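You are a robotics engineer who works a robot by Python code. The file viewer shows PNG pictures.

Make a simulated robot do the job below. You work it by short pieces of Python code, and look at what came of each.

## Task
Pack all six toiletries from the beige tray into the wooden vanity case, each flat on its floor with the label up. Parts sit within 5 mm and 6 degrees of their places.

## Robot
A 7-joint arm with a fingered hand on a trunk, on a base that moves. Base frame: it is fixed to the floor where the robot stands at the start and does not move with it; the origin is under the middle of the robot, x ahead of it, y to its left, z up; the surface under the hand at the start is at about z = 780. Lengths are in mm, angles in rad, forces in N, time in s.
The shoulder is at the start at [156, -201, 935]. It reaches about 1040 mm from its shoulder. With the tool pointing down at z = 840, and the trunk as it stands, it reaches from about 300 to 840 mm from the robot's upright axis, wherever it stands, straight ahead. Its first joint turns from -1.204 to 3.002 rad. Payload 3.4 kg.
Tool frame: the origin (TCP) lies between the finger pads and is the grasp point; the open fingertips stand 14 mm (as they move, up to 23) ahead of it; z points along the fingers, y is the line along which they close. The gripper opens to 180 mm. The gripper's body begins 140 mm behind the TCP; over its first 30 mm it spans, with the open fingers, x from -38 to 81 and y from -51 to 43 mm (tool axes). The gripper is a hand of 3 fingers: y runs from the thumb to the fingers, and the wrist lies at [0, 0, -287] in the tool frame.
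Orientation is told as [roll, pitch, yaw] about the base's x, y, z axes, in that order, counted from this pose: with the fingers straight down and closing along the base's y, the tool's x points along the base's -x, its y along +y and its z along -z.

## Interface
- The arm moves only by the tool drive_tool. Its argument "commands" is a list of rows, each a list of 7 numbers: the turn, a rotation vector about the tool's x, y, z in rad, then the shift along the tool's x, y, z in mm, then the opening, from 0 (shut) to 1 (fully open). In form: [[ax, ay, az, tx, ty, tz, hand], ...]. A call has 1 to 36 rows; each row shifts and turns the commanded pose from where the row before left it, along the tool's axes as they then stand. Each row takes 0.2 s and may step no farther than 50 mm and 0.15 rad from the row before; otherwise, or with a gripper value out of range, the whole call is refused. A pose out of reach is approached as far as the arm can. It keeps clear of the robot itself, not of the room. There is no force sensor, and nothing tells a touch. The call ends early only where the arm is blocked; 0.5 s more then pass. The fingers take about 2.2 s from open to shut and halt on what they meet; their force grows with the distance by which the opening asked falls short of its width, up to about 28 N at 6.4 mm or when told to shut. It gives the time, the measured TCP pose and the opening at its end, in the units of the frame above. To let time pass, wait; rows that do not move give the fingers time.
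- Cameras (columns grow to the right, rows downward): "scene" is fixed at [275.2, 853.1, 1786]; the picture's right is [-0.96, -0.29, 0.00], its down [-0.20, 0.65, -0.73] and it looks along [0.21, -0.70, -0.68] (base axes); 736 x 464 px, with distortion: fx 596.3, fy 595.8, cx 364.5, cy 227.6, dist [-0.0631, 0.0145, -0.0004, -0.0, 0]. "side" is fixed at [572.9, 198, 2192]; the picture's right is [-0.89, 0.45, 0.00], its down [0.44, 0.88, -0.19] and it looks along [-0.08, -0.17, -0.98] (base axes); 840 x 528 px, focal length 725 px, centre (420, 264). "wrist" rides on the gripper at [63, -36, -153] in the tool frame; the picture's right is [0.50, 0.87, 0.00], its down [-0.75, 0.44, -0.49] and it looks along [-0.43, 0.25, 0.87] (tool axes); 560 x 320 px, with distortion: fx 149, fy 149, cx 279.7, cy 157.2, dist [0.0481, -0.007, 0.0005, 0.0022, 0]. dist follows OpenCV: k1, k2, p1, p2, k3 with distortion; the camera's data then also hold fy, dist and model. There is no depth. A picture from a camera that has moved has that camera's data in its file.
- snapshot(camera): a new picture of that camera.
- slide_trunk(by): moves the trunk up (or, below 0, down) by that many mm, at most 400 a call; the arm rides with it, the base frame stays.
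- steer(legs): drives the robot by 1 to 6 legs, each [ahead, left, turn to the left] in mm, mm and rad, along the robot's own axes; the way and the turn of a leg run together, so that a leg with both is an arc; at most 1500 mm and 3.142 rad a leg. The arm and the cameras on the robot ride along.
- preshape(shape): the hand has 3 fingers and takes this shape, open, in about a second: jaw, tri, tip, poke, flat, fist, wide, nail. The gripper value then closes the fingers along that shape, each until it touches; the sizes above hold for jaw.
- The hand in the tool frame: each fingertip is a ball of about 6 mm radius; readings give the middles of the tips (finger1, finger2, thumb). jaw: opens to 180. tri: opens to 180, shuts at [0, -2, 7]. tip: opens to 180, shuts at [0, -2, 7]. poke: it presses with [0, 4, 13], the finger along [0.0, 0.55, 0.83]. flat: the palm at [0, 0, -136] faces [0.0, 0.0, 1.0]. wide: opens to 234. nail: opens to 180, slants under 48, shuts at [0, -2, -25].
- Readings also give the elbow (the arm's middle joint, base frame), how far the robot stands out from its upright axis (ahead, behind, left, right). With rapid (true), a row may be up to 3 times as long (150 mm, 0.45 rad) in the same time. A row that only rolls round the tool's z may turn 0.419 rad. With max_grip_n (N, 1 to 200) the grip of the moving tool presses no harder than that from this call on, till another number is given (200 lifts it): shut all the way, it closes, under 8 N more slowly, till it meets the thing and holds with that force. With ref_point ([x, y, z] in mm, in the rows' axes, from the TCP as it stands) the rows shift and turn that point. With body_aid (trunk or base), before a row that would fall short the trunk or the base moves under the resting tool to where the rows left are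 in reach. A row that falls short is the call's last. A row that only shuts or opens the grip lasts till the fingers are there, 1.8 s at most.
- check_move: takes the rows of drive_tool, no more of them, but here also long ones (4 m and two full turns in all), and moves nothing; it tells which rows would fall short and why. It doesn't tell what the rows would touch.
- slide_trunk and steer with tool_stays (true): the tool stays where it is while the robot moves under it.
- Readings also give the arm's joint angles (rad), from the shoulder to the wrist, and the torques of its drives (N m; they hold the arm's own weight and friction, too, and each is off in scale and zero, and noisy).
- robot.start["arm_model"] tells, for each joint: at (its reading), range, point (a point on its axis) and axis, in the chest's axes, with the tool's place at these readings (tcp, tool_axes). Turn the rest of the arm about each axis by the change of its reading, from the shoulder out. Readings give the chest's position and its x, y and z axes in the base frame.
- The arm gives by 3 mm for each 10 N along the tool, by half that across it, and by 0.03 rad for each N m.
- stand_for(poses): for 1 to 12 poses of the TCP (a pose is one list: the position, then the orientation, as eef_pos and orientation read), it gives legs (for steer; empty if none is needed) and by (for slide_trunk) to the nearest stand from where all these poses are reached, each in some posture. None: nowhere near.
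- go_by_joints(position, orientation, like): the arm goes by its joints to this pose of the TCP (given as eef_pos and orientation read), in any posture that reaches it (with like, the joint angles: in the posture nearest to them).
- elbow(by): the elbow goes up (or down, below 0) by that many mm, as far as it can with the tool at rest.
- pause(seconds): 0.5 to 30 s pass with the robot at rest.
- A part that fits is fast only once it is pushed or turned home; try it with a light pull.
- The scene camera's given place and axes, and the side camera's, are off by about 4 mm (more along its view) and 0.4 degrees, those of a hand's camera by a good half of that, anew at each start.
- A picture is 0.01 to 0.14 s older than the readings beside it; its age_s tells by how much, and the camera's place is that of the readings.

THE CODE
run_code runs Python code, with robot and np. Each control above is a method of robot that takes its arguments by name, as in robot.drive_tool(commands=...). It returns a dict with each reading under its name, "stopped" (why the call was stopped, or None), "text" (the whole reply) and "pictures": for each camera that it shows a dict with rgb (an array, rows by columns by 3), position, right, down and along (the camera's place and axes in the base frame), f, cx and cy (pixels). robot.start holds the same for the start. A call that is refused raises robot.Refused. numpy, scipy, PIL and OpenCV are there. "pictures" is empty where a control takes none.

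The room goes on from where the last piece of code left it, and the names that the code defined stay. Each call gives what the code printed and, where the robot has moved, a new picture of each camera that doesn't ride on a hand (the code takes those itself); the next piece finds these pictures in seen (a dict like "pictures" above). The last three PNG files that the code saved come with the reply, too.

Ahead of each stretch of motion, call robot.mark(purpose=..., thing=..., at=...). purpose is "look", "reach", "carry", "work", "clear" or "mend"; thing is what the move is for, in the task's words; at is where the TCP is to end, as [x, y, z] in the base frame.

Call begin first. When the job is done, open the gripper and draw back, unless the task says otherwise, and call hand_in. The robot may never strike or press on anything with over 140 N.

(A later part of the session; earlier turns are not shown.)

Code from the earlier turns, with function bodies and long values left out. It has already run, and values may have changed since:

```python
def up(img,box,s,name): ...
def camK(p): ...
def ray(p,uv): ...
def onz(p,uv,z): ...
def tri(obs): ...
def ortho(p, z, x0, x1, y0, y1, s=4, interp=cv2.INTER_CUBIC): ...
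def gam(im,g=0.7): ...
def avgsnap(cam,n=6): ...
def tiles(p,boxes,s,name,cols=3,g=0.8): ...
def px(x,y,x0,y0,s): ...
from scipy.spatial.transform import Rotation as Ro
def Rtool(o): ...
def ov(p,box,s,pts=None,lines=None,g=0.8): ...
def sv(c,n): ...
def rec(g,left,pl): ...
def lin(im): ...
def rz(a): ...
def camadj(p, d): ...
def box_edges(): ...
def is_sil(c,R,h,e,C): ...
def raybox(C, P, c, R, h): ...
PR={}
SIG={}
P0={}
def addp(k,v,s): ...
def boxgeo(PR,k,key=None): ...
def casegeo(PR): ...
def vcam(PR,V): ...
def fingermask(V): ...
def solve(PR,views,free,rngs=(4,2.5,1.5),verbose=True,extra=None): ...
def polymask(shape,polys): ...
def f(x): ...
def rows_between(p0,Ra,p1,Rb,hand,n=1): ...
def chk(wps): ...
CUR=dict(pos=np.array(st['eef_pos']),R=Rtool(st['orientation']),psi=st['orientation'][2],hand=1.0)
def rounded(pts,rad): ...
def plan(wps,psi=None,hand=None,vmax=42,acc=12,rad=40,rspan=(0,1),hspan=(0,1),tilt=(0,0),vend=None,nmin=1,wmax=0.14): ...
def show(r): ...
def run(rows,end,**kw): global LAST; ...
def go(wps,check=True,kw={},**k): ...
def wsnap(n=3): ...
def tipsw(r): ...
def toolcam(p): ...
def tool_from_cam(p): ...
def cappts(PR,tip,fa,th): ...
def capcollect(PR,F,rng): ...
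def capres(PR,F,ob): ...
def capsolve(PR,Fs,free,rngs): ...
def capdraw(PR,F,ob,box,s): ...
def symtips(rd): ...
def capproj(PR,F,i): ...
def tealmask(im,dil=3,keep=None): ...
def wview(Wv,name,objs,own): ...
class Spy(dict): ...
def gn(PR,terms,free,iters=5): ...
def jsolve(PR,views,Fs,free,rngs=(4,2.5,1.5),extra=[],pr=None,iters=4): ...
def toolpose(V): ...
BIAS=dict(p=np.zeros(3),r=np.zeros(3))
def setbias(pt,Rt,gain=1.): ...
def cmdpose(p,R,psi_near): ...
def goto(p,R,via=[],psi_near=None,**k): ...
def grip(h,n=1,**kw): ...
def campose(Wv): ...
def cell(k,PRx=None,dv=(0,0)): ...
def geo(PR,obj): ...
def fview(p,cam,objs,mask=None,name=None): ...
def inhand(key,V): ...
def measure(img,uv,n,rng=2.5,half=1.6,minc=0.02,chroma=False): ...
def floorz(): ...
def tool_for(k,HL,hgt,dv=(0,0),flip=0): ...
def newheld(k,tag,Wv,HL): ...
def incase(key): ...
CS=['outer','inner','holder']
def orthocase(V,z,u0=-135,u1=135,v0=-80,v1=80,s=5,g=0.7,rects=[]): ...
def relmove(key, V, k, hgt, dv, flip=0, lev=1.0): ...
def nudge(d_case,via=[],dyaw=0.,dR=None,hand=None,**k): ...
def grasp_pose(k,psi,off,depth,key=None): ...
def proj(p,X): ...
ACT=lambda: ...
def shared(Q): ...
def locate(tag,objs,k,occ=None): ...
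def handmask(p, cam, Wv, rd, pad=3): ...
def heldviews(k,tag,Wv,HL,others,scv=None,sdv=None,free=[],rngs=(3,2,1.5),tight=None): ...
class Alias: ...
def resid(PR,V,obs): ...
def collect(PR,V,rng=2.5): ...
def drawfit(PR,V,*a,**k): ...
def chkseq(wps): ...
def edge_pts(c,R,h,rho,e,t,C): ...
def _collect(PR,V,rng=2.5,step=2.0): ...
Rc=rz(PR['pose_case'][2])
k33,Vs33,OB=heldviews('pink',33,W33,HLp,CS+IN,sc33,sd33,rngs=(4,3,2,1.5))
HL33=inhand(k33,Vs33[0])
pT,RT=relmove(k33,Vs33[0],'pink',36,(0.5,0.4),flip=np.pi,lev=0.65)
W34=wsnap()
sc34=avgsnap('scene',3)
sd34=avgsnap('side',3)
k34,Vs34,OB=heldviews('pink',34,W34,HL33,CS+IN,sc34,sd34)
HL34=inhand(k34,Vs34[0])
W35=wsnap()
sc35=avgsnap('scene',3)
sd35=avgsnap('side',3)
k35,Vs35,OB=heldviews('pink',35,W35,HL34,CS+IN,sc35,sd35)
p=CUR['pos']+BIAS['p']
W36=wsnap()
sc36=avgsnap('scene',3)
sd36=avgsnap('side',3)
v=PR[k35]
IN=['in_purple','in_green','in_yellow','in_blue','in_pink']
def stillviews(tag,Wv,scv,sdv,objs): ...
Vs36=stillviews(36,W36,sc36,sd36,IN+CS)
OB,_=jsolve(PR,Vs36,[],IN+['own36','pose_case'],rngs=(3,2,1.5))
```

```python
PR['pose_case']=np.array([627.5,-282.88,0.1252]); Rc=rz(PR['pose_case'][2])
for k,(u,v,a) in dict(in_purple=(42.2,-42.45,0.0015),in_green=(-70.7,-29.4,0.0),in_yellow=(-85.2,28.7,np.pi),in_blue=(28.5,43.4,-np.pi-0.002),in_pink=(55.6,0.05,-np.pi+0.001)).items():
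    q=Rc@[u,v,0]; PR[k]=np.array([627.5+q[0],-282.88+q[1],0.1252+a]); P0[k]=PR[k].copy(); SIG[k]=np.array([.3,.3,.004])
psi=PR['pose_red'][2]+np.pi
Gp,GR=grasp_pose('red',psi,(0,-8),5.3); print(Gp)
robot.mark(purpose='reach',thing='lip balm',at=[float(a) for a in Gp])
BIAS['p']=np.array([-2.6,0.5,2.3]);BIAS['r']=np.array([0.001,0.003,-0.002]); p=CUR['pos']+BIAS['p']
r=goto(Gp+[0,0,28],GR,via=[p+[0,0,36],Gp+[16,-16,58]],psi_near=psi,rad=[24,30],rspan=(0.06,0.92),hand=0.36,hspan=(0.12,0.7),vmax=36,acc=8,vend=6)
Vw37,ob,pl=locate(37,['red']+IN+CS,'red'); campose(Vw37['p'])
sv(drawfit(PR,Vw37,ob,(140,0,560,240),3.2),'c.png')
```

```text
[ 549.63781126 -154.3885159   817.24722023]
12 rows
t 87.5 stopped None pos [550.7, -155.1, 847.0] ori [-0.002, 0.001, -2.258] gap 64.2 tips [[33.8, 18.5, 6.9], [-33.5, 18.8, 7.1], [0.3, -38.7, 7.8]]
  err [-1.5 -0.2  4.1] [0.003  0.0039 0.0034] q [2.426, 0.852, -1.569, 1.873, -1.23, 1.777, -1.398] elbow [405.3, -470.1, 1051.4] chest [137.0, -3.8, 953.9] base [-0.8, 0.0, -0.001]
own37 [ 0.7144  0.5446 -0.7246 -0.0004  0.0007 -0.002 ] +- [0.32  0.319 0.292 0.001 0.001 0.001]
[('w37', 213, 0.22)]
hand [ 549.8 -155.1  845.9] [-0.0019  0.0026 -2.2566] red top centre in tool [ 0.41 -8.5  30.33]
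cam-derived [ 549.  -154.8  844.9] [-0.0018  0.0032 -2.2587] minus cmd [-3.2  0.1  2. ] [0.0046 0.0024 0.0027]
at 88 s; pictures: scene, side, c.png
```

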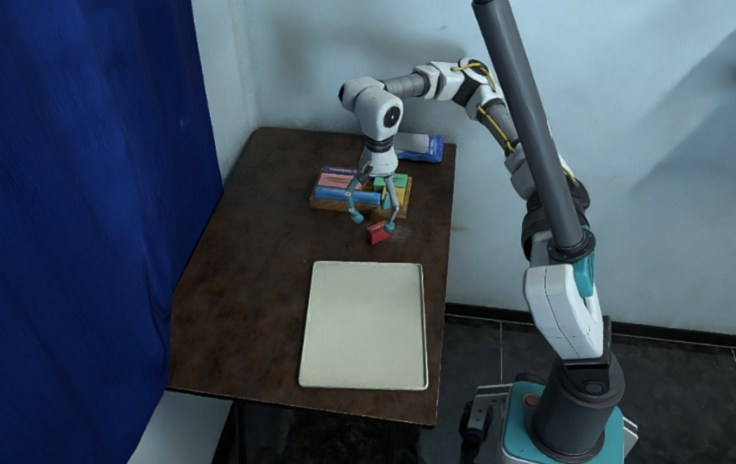

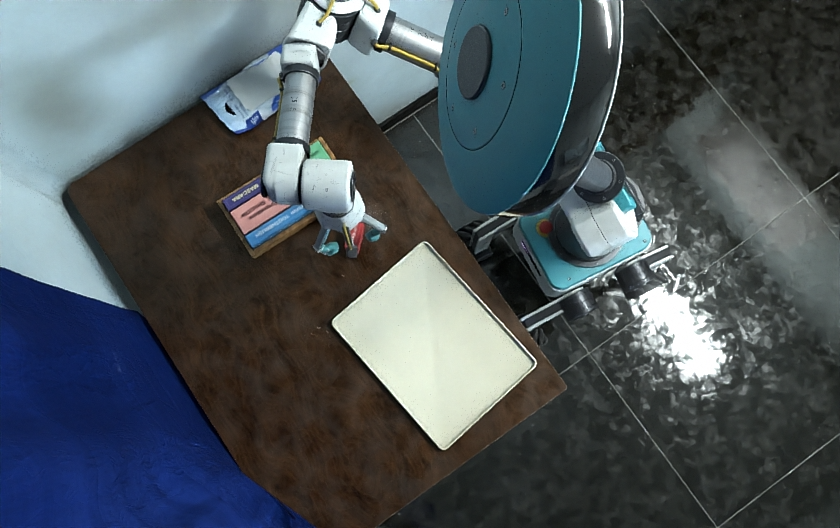

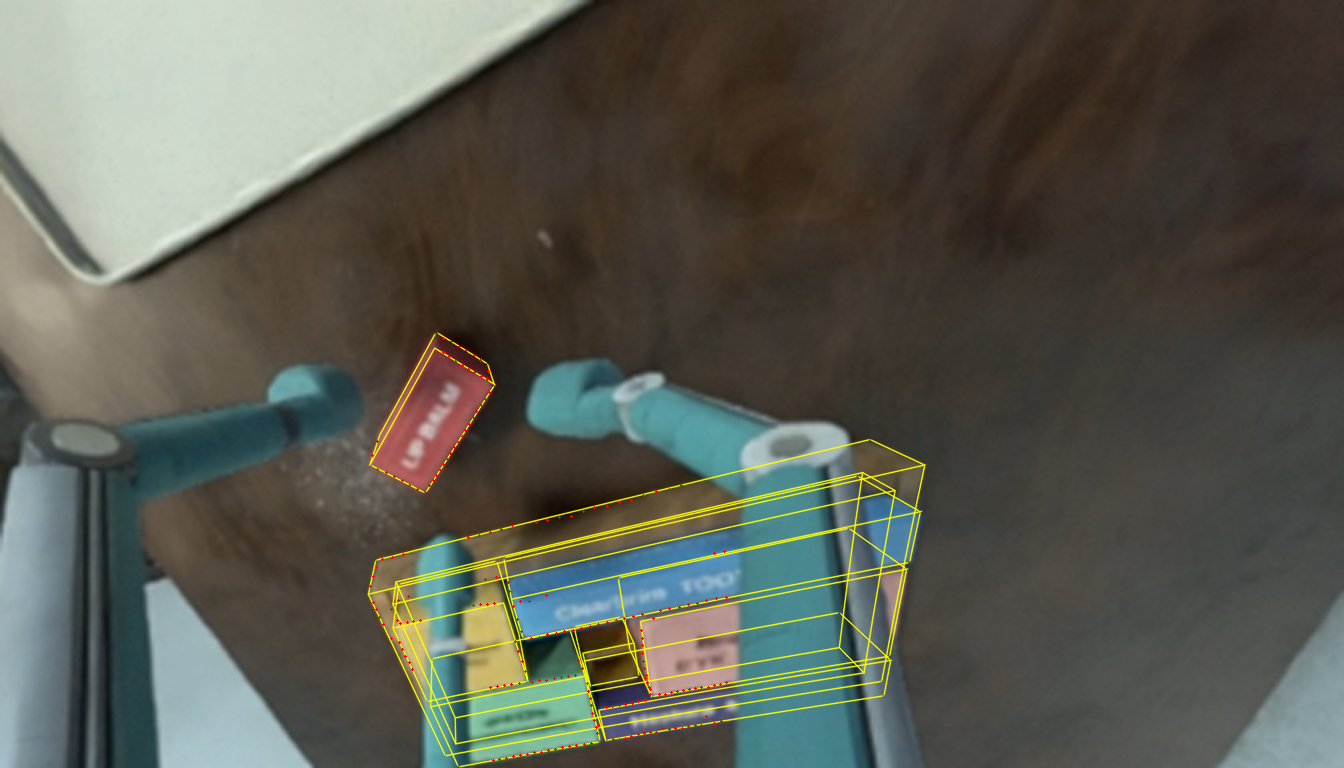

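```python
setbias(*toolpose(Vw37))
Gp,GR=grasp_pose('red',PR['pose_red'][2]+np.pi,(0,-8),5.3)
r=goto(Gp,GR,vmax=12,acc=6,vend=4)
Vw38,ob,pl=locate(38,['red']+IN+CS,'red'); ptc,_=campose(Vw38['p']); print('wanted',Gp)
sv(drawfit(PR,Vw38,ob,(200,60,380,210),6),'b.png')
zs=np.mean([toolpose(Vw38)[0][2],ptc[2],r['eef_pos'][2]]); print(zs)
if abs(pl[0])<2.5 and abs(pl[1]+8)<2 and abs(zs-Gp[2])<1.1:
    r=grip(0.16,max_grip_n=12)
    W39=wsnap(); up(gam(W39['rgb'],.8),(200,60,380,210),6,'c.png')
```

```text
bias [-2.44 -0.19  2.92] [0.0042 0.0028 0.0048]
5 rows
t 88.9 stopped None pos [550.1, -155.1, 817.3] ori [0.004, -0.003, -2.267] gap 64.2 tips [[33.8, 18.5, 6.9], [-33.5, 18.8, 7.1], [0.3, -38.7, 7.8]]
  err [-2.  -0.9  3. ] [-0.0006  0.0016  0.0012] q [2.382, 0.86, -1.581, 1.909, -1.272, 1.74, -1.374] elbow [404.3, -473.3, 1042.9] chest [137.1, -3.8, 953.9] base [-0.8, 0.0, -0.001]
own38 [ 2.155   0.0252  1.0113 -0.0007 -0.0009 -0.0033] +- [0.228 0.219 0.204 0.001 0.001 0.001]
[('w38', 254, 0.23)]
hand [ 548.9 -154.5  817.7] [ 0.0006 -0.0038 -2.2649] red top centre in tool [ 0.56 -7.55  2.15]
cam-derived [ 547.1 -153.6  818.5] [ 0.0024 -0.002  -2.2673] minus cmd [-5.   0.6  4.2] [0.0012 0.0022 0.0008]
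wanted [ 549.63781126 -154.3885159   817.24722023]
817.837710606104
t 90.2 stopped None pos [550.4, -153.6, 818.0] ori [0.004, -0.001, -2.267] gap 32.2 tips [[10.9, 11.0, 4.2], [-9.1, 10.9, 5.7], [-1.0, -22.6, 7.2]]
  err [-1.7  0.6  3.7] [0.0009 0.0004 0.0012] q [2.382, 0.86, -1.581, 1.908, -1.272, 1.74, -1.374] elbow [404.3, -473.3, 1042.9] chest [137.1, -3.8, 953.9] base [-0.8, 0.0, -0.001]
at 90 s; pictures: scene, side, b.png, c.png
```

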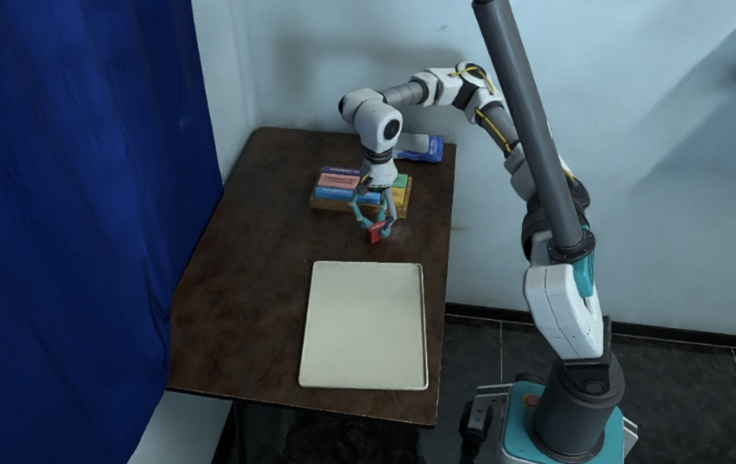

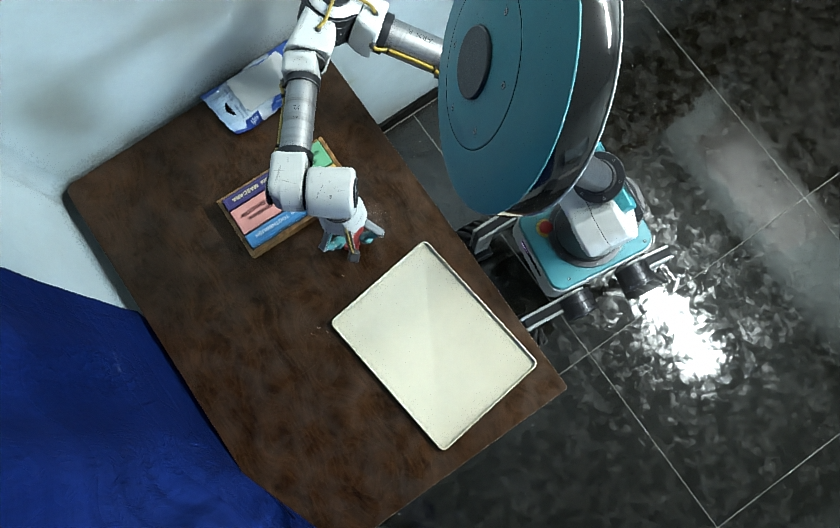

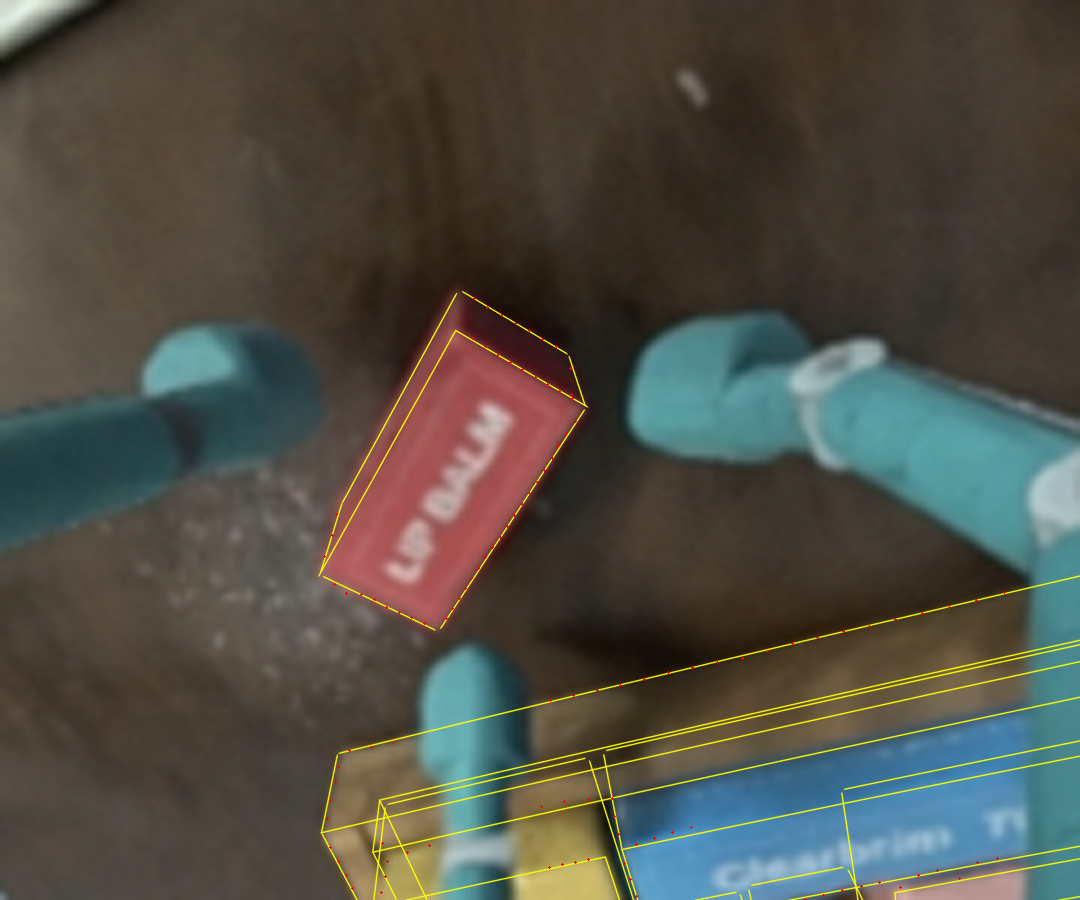

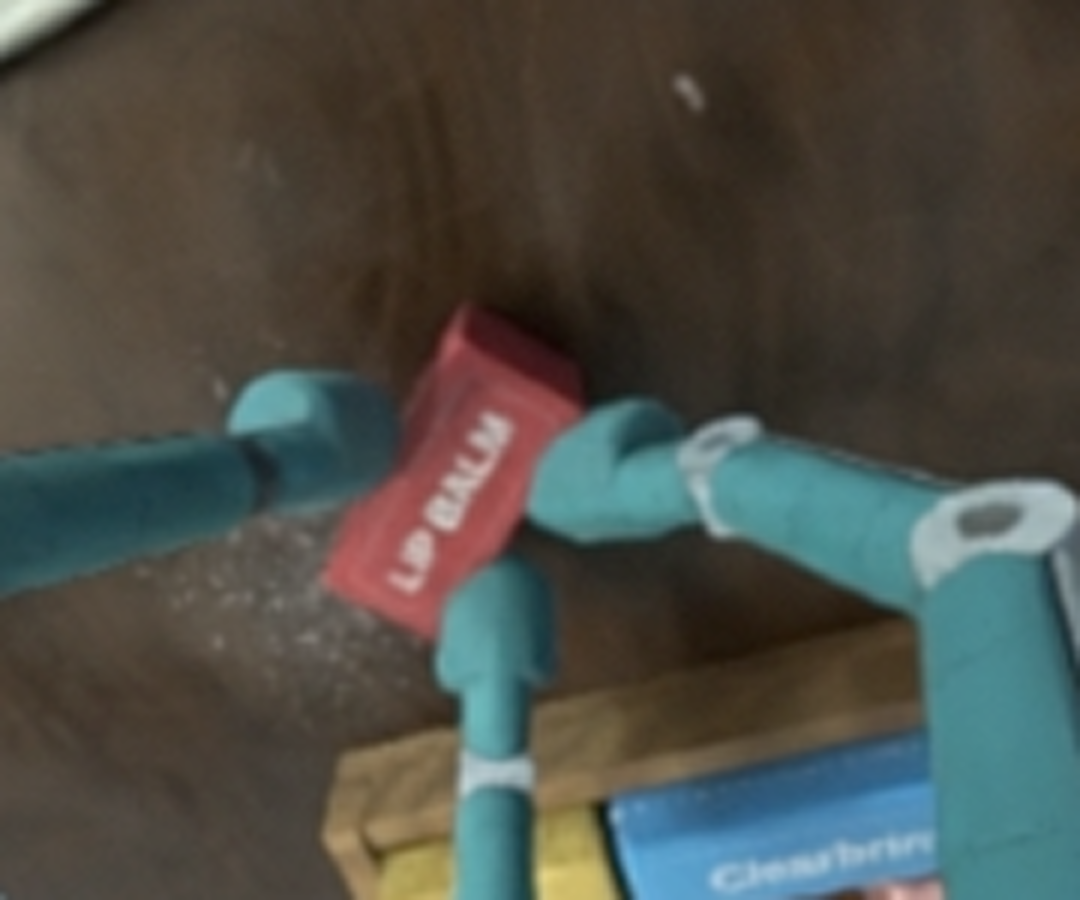

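```python
HLr=(np.array([0.2,-8.0,1.4]),Rtool([0,0,0]).T@Ro.from_euler('x',0.04).as_matrix())
pT,RT=tool_for('red',HLr,41,dv=(-0.8,0.5),flip=np.pi); print(pT)
robot.mark(purpose='carry',thing='lip balm',at=[float(pT[0]),float(pT[1]),float(pT[2]-25)])
BIAS['p']=np.array([-2.9,0.4,2.7]);BIAS['r']=np.array([0.002,0.004,0.003]); p=CUR['pos']+BIAS['p']
r=goto(pT,RT,via=[p+[0,0,72],pT+[-4,10,20]],psi_near=3.26,rad=[28,22],rspan=(0.12,0.88),vmax=26,acc=7,vend=5)
W40=wsnap(); campose(W40); sc40=avgsnap('scene',3); sd40=avgsnap('side',3)
k40,Vs40,OB=heldviews('red',40,W40,HLr,CS+IN,sc40,sd40,rngs=(3,2,1.5))
HL40=inhand(k40,Vs40[0]); incase(k40)
sv(drawfit(PR,Vs40[0],OB[0],(210,40,390,210),6.5),'c.png'); sv(drawfit(PR,Vs40[1],OB[1],(320,140,420,225),11),'a.png'); sv(drawfit(PR,Vs40[2],OB[2],(250,130,365,240),9),'b.png')
```

```text
[ 598.08588735 -280.15925731  868.59971373]
13 rows
t 93.4 stopped None pos [599.6, -279.7, 867.9] ori [-0.037, 0.004, -3.021] gap 31.6 tips [[8.6, 10.2, 3.9], [-9.1, 10.9, 5.7], [-1.0, -22.6, 7.2]]
  err [-1.4  0.9  2. ] [-0.0005 -0.0003 -0.0016] q [2.466, 1.044, -1.614, 1.665, -1.286, 1.862, -1.028] elbow [350.3, -517.0, 1041.3] chest [137.5, -4.1, 953.9] base [-0.8, 0.0, -0.001]
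cam-derived [ 597.9 -279.4  867.1] [-0.0366  0.0022 -3.0197] minus cmd [-3.1  1.2  1.2] [-0.0011  0.0014 -0.0003]
held_red#40 [ 596.4563 -272.2956  865.9627    0.0076    0.0342   -3.0115] +- [0.248 0.451 0.316 0.018 0.01  0.009]
own40 [ 0.5501  0.0189  0.0144  0.0011  0.     -0.0001] +- [0.304 0.305 0.129 0.001 0.001 0.001]
[('w40', 340, 0.15), ('scene', 179, 0.2), ('side', 228, 0.18)]
top centre in tool [-0.93 -7.58  1.35] world roll,pitch,yaw [ 0.0076  0.0342 -3.0115]
held_red#40 bottom centre [-28.34  14.13  39.46] top centre [-29.48  14.38  72.6 ] yaw 0.0049 | u -55.5 -1.2 v 0.8 27.5 z [40.3 40.5 38.4 38.6] | walls 113.1 57.3
at 93 s; pictures: scene, side, c.png, a.png, b.png
```

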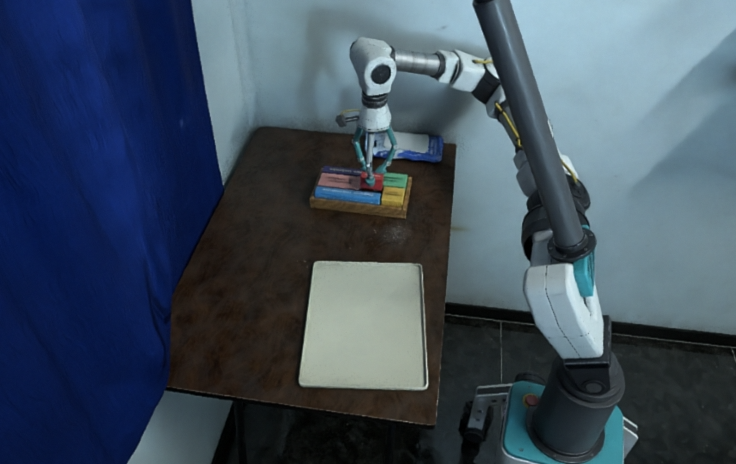

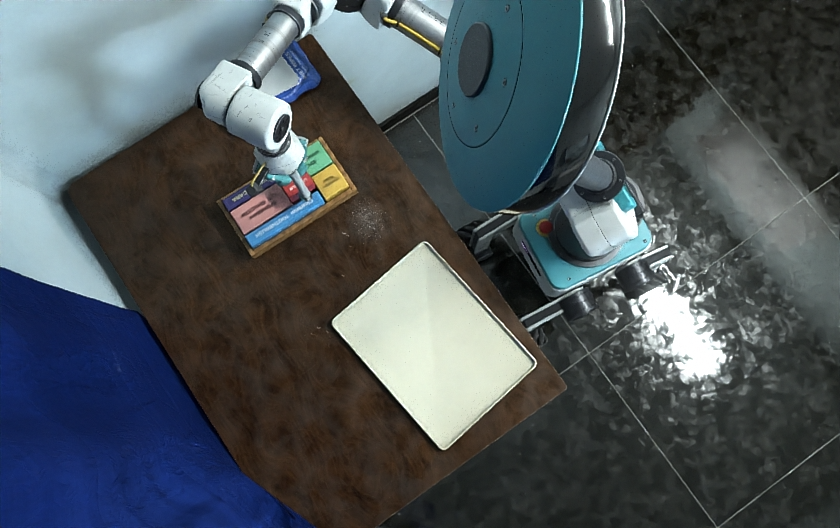

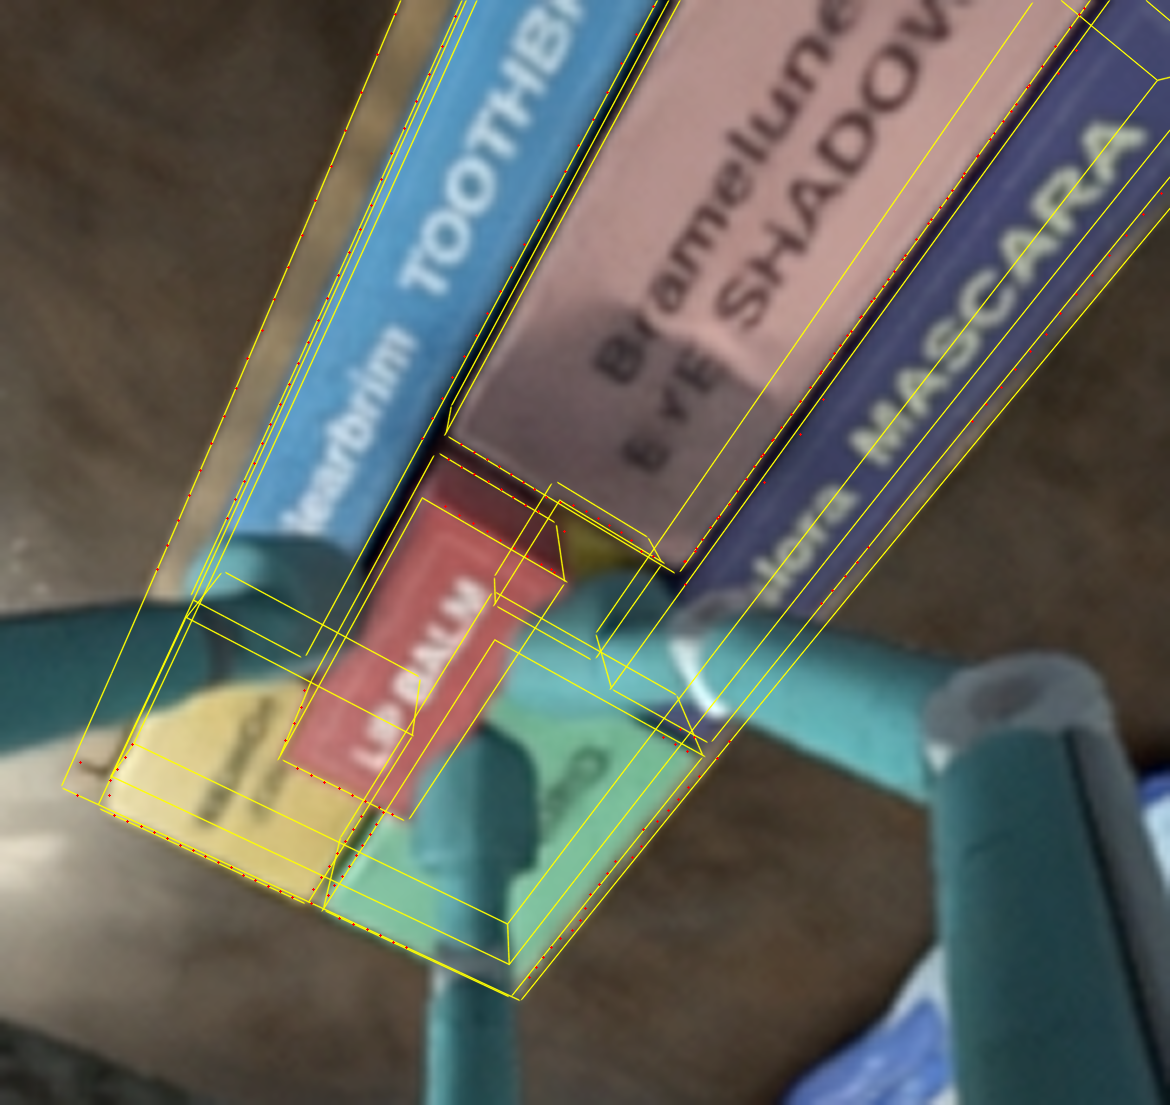

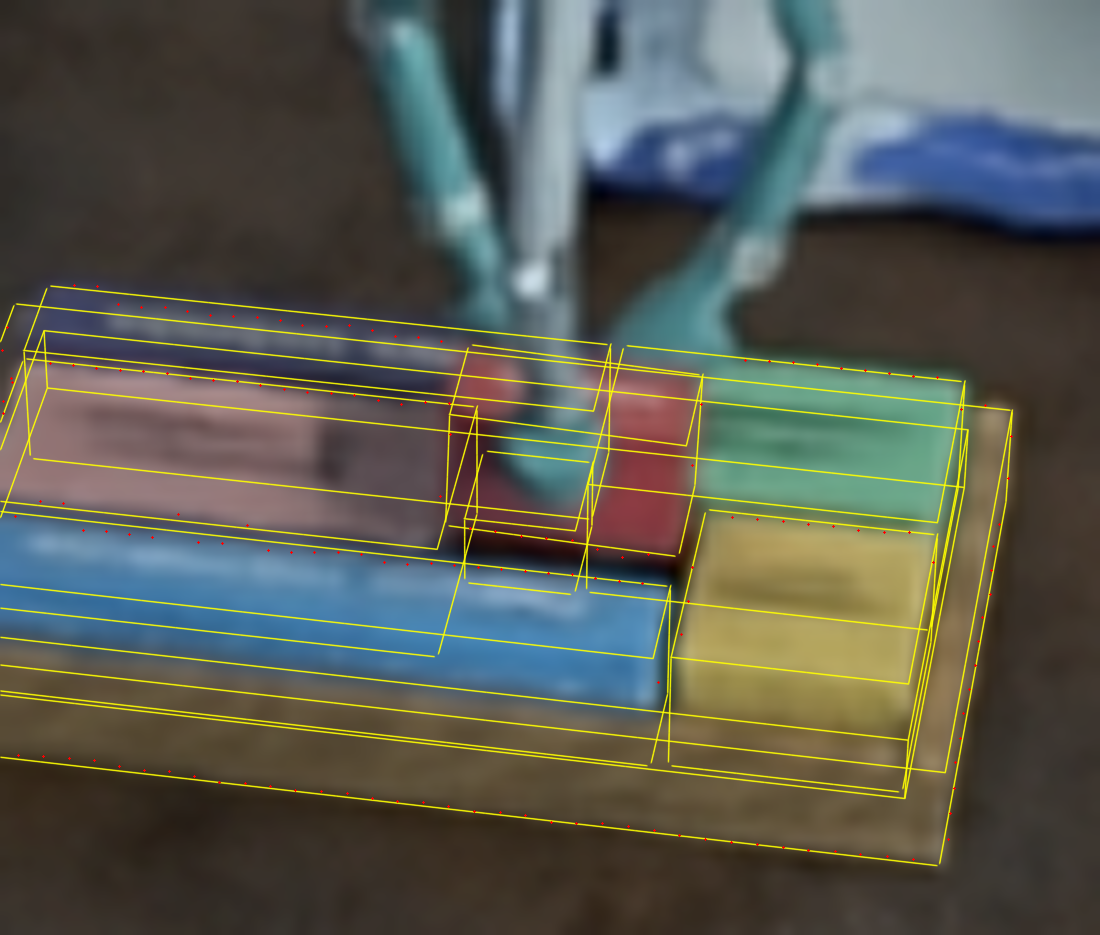

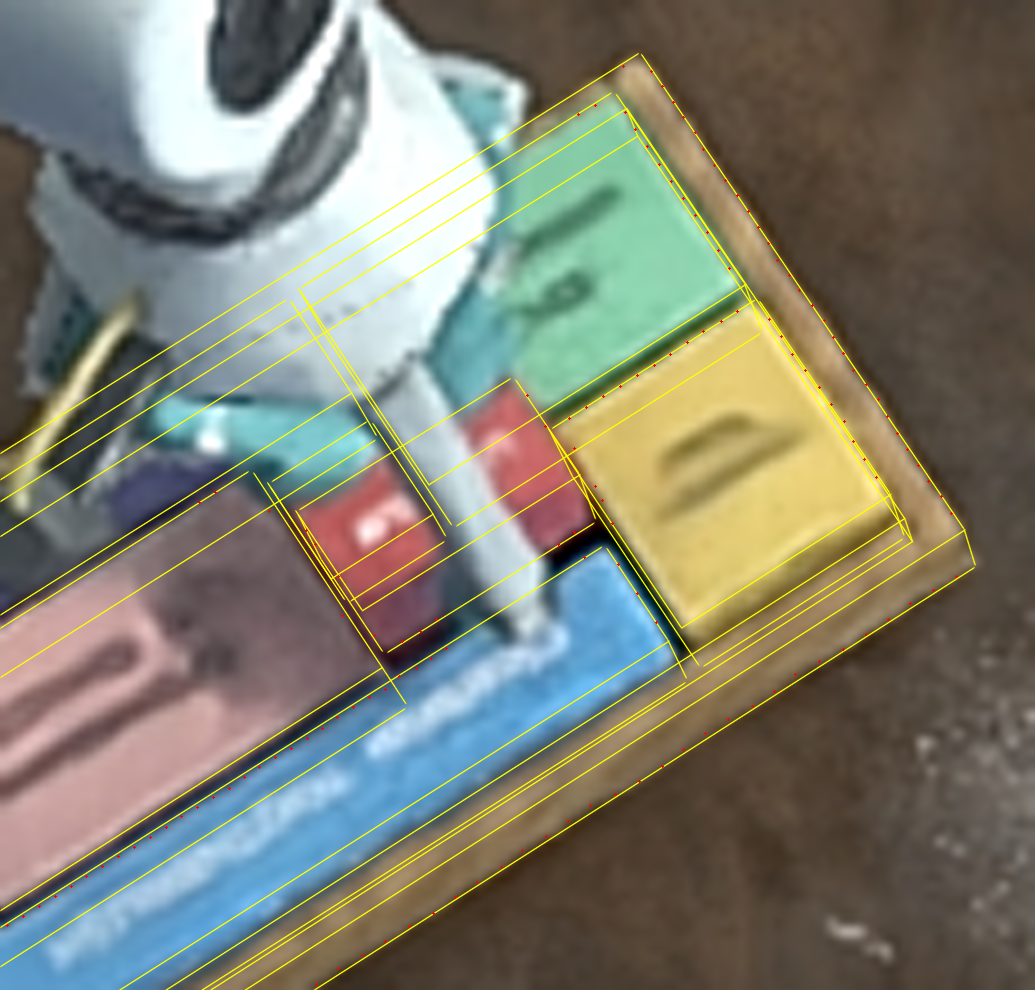

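```python
pT,RT=relmove(k40,Vs40[0],'red',16.9,(-0.9,0.7),flip=np.pi,lev=0.6); print(pT)
r=goto(pT,RT,via=[pT+[0,0,18.5]],vmax=6,acc=2.5,vend=2.5,rad=2,rspan=(0,0.4))
W41=wsnap(); campose(W41); sc41=avgsnap('scene',3); sd41=avgsnap('side',3)
k41,Vs41,OB=heldviews('red',41,W41,HL40,CS+IN,sc41,sd41,tight=0.02)
HL41=inhand(k41,Vs41[0]); incase(k41)
up(gam(W41['rgb'],.7),(210,40,390,210),6.5,'c.png'); up(gam(sc41['rgb'],.7),(300,140,420,225),10,'a.png')
```

```text
bias [-2.68  0.81  1.13] [-0.0004  0.0005 -0.0002]
[ 598.99082804 -279.42765569  844.43454755]
6 rows
t 95.1 stopped None pos [600.9, -279.9, 846.1] ori [-0.044, -0.02, -3.029] gap 31.2 tips [[10.1, 10.8, 5.0], [-9.6, 10.5, 4.7], [-1.0, -22.6, 7.2]]
  err [-0.8  0.3  2.8] [ 0.0017  0.0034 -0.0048] q [2.473, 1.051, -1.669, 1.67, -1.276, 1.826, -1.03] elbow [348.0, -518.6, 1034.4] chest [138.7, -6.1, 951.6] base [-0.8, 0.0, -0.001]
cam-derived [ 599.1 -280.6  846. ] [-0.0469 -0.0168 -3.0267] minus cmd [-2.6 -0.3  2.7] [ 0.0049  0.0005 -0.0025]
held_red#41 [ 598.4121 -272.695   845.8337    0.0088   -0.0119   -3.0128] +- [0.169 0.228 0.529 0.013 0.015 0.007]
own41 [-0.1492 -0.3478 -0.3068  0.0008 -0.0019 -0.0003] +- [0.268 0.301 0.112 0.001 0.001 0.001]
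[('w41', 321, 0.15), ('scene', 165, 0.22), ('side', 214, 0.18)]
top centre in tool [-0.05 -7.17  0.63] world roll,pitch,yaw [ 0.0088 -0.0119 -3.0128]
held_red#41 bottom centre [-27.98  13.44  19.32] top centre [-27.59  13.74  52.47] yaw 0.0036 | u -55.1 -0.8 v 0.1 26.8 z [18.9 19.1 19.5 19.8] | walls 113.1 57.3
at 95 s; pictures: scene, side, c.png, a.png
```

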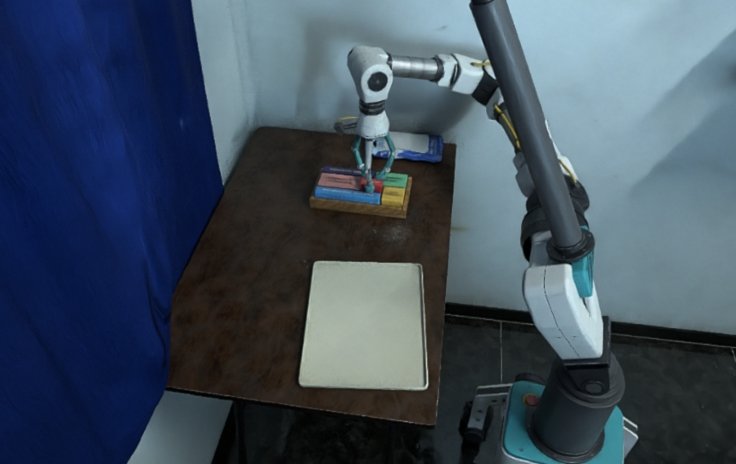

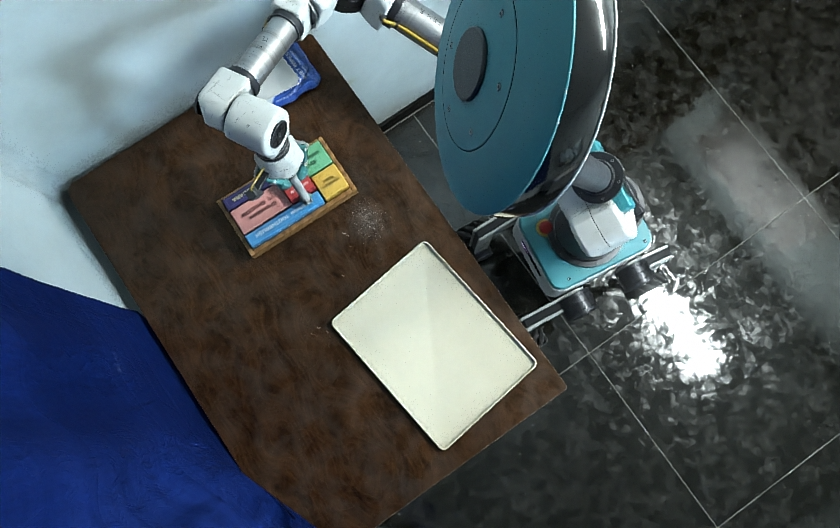

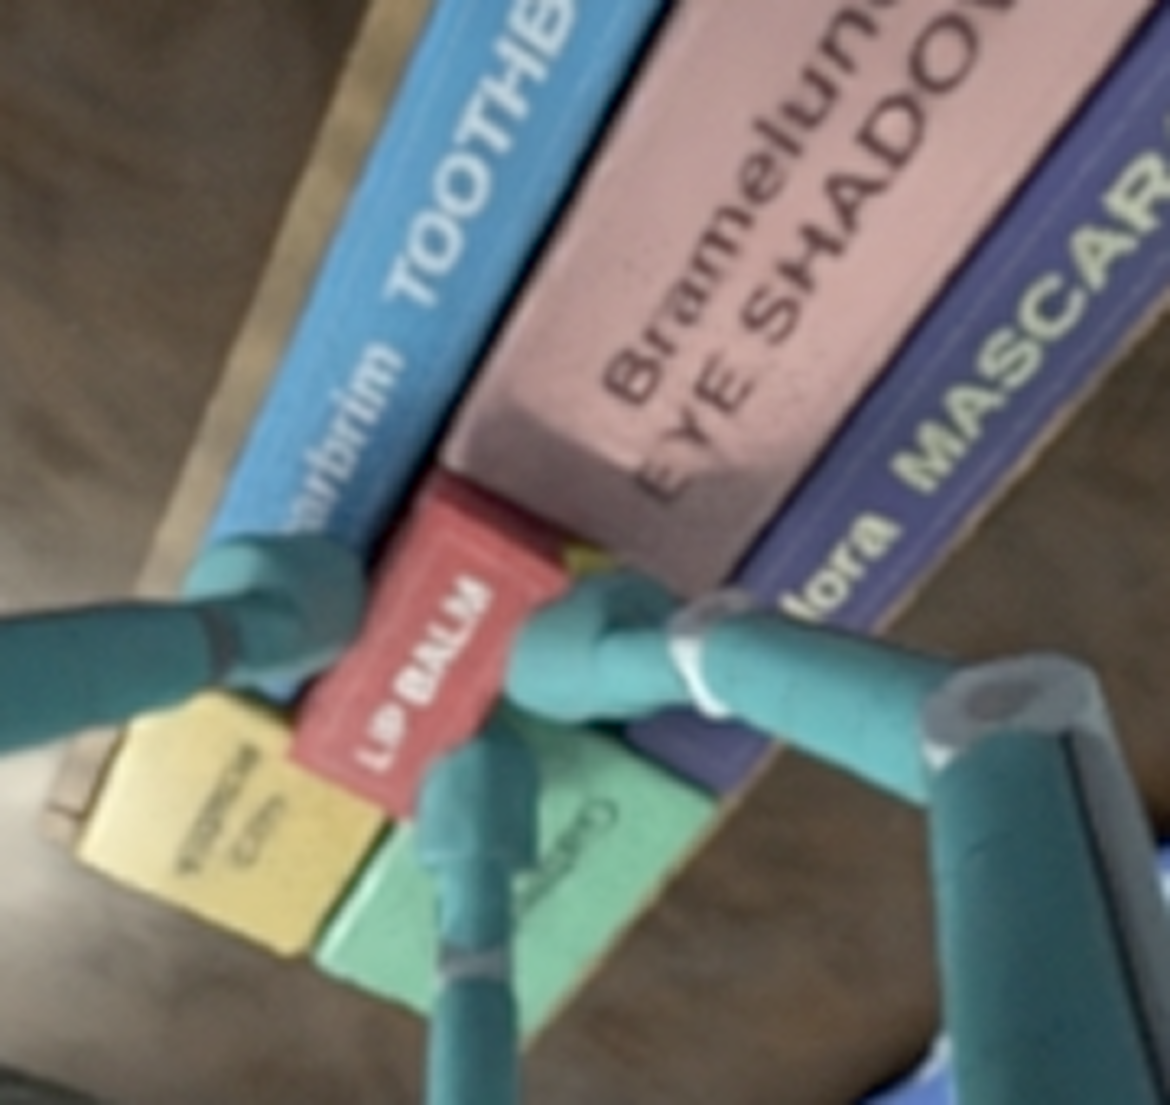

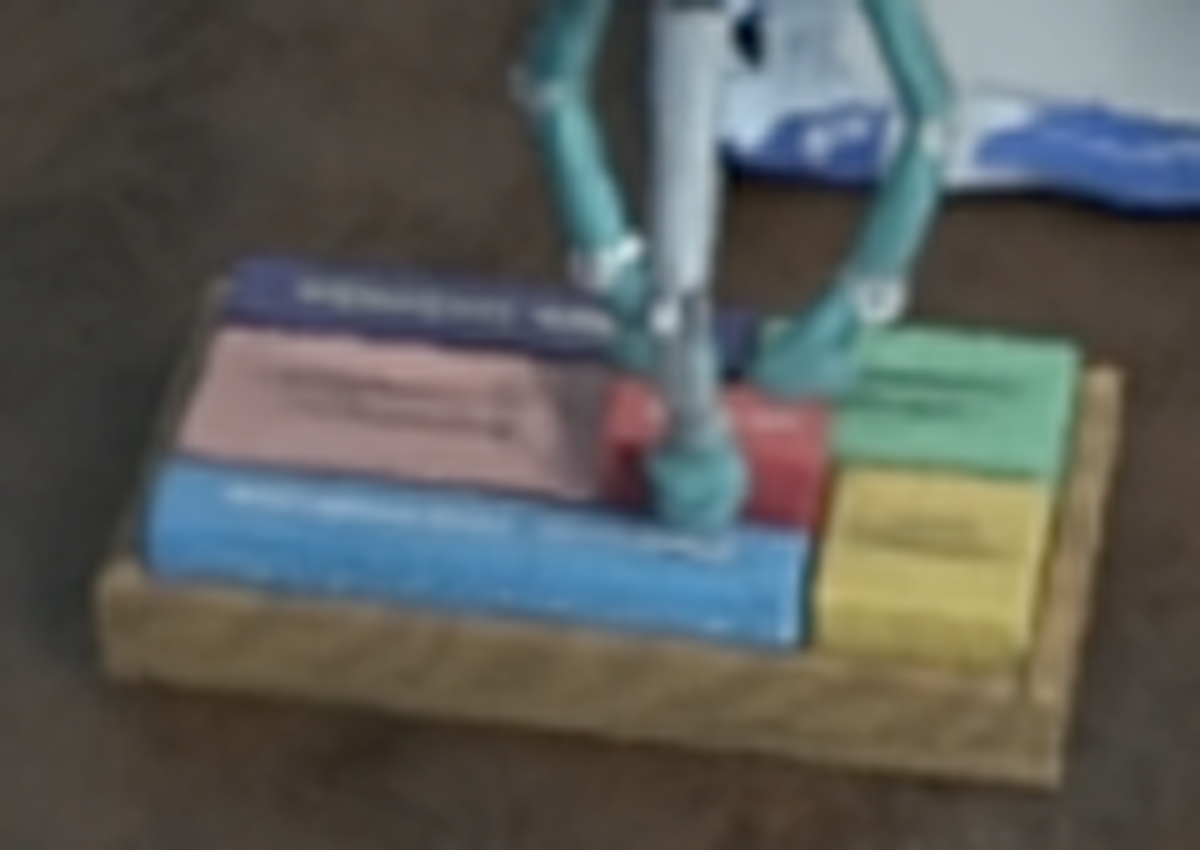

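```python
r=nudge([-0.3,1.2,-2.4],vmax=3,acc=3,nmin=1)
W42=wsnap(); sc42=avgsnap('scene',3); sd42=avgsnap('side',3)
k42,Vs42,OB=heldviews('red',42,W42,HL41,CS+IN,sc42,sd42,tight=0.02); B,T=incase(k42)
if B[:,1].min()>0.2 and B[:,2].mean()<18.5:
    setbias(*toolpose(Vs42[0])); p=CUR['pos']+BIAS['p']
    robot.mark(purpose='clear',thing='lip balm',at=[float(p[0]-40),float(p[1]+40),float(p[2]+130)])
    r=grip(0.28)
    W43=wsnap(); sc43=avgsnap('scene',3)
    up(gam(W43['rgb'],.7),(210,40,390,210),6.5,'c.png'); up(gam(sc43['rgb'],.7),(300,140,420,225),10,'a.png')
```

```text
2 rows
t 95.7 stopped None pos [598.8, -279.4, 844.2] ori [-0.044, -0.02, -3.029] gap 31.2 tips [[10.1, 10.8, 5.0], [-9.6, 10.5, 4.7], [-1.0, -22.6, 7.2]]
  err [-2.4 -0.3  3.3] [ 0.0017  0.0034 -0.0048] q [2.47, 1.052, -1.669, 1.677, -1.276, 1.82, -1.026] elbow [349.2, -520.3, 1034.8] chest [138.6, -6.1, 951.6] base [-0.8, 0.0, -0.001]
held_red#42 [ 597.7319 -271.2731  844.056     0.0192   -0.0296   -3.0146] +- [0.158 0.348 0.498 0.017 0.013 0.01 ]
own42 [-0.3508  0.118  -0.6907  0.002   0.     -0.0007] +- [0.264 0.284 0.112 0.001 0.001 0.001]
[('w42', 322, 0.15), ('scene', 163, 0.22), ('side', 213, 0.18)]
held_red#42 bottom centre [-29.07  14.59  17.56] top centre [-28.09  15.23  50.69] yaw 0.0018 | u -56.2 -1.9 v 1.3 27.9 z [16.5 17.  18.1 18.6] | walls 113.1 57.3
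bias [-2.89  0.41  3.25] [ 0.0044  0.0007 -0.0035]
t 97.0 stopped None pos [598.8, -279.4, 844.2] ori [-0.044, -0.02, -3.029] gap 51.5 tips [[26.7, 16.4, 7.2], [-25.9, 16.3, 6.6], [1.1, -31.9, 7.6]]
  err [-2.4 -0.3  3.3] [ 0.0017  0.0034 -0.0048] q [2.47, 1.052, -1.669, 1.677, -1.276, 1.82, -1.026] elbow [349.2, -520.3, 1034.8] chest [138.6, -6.1, 951.6] base [-0.8, 0.0, -0.001]
at 97 s; pictures: scene, side, c.png, a.png
```

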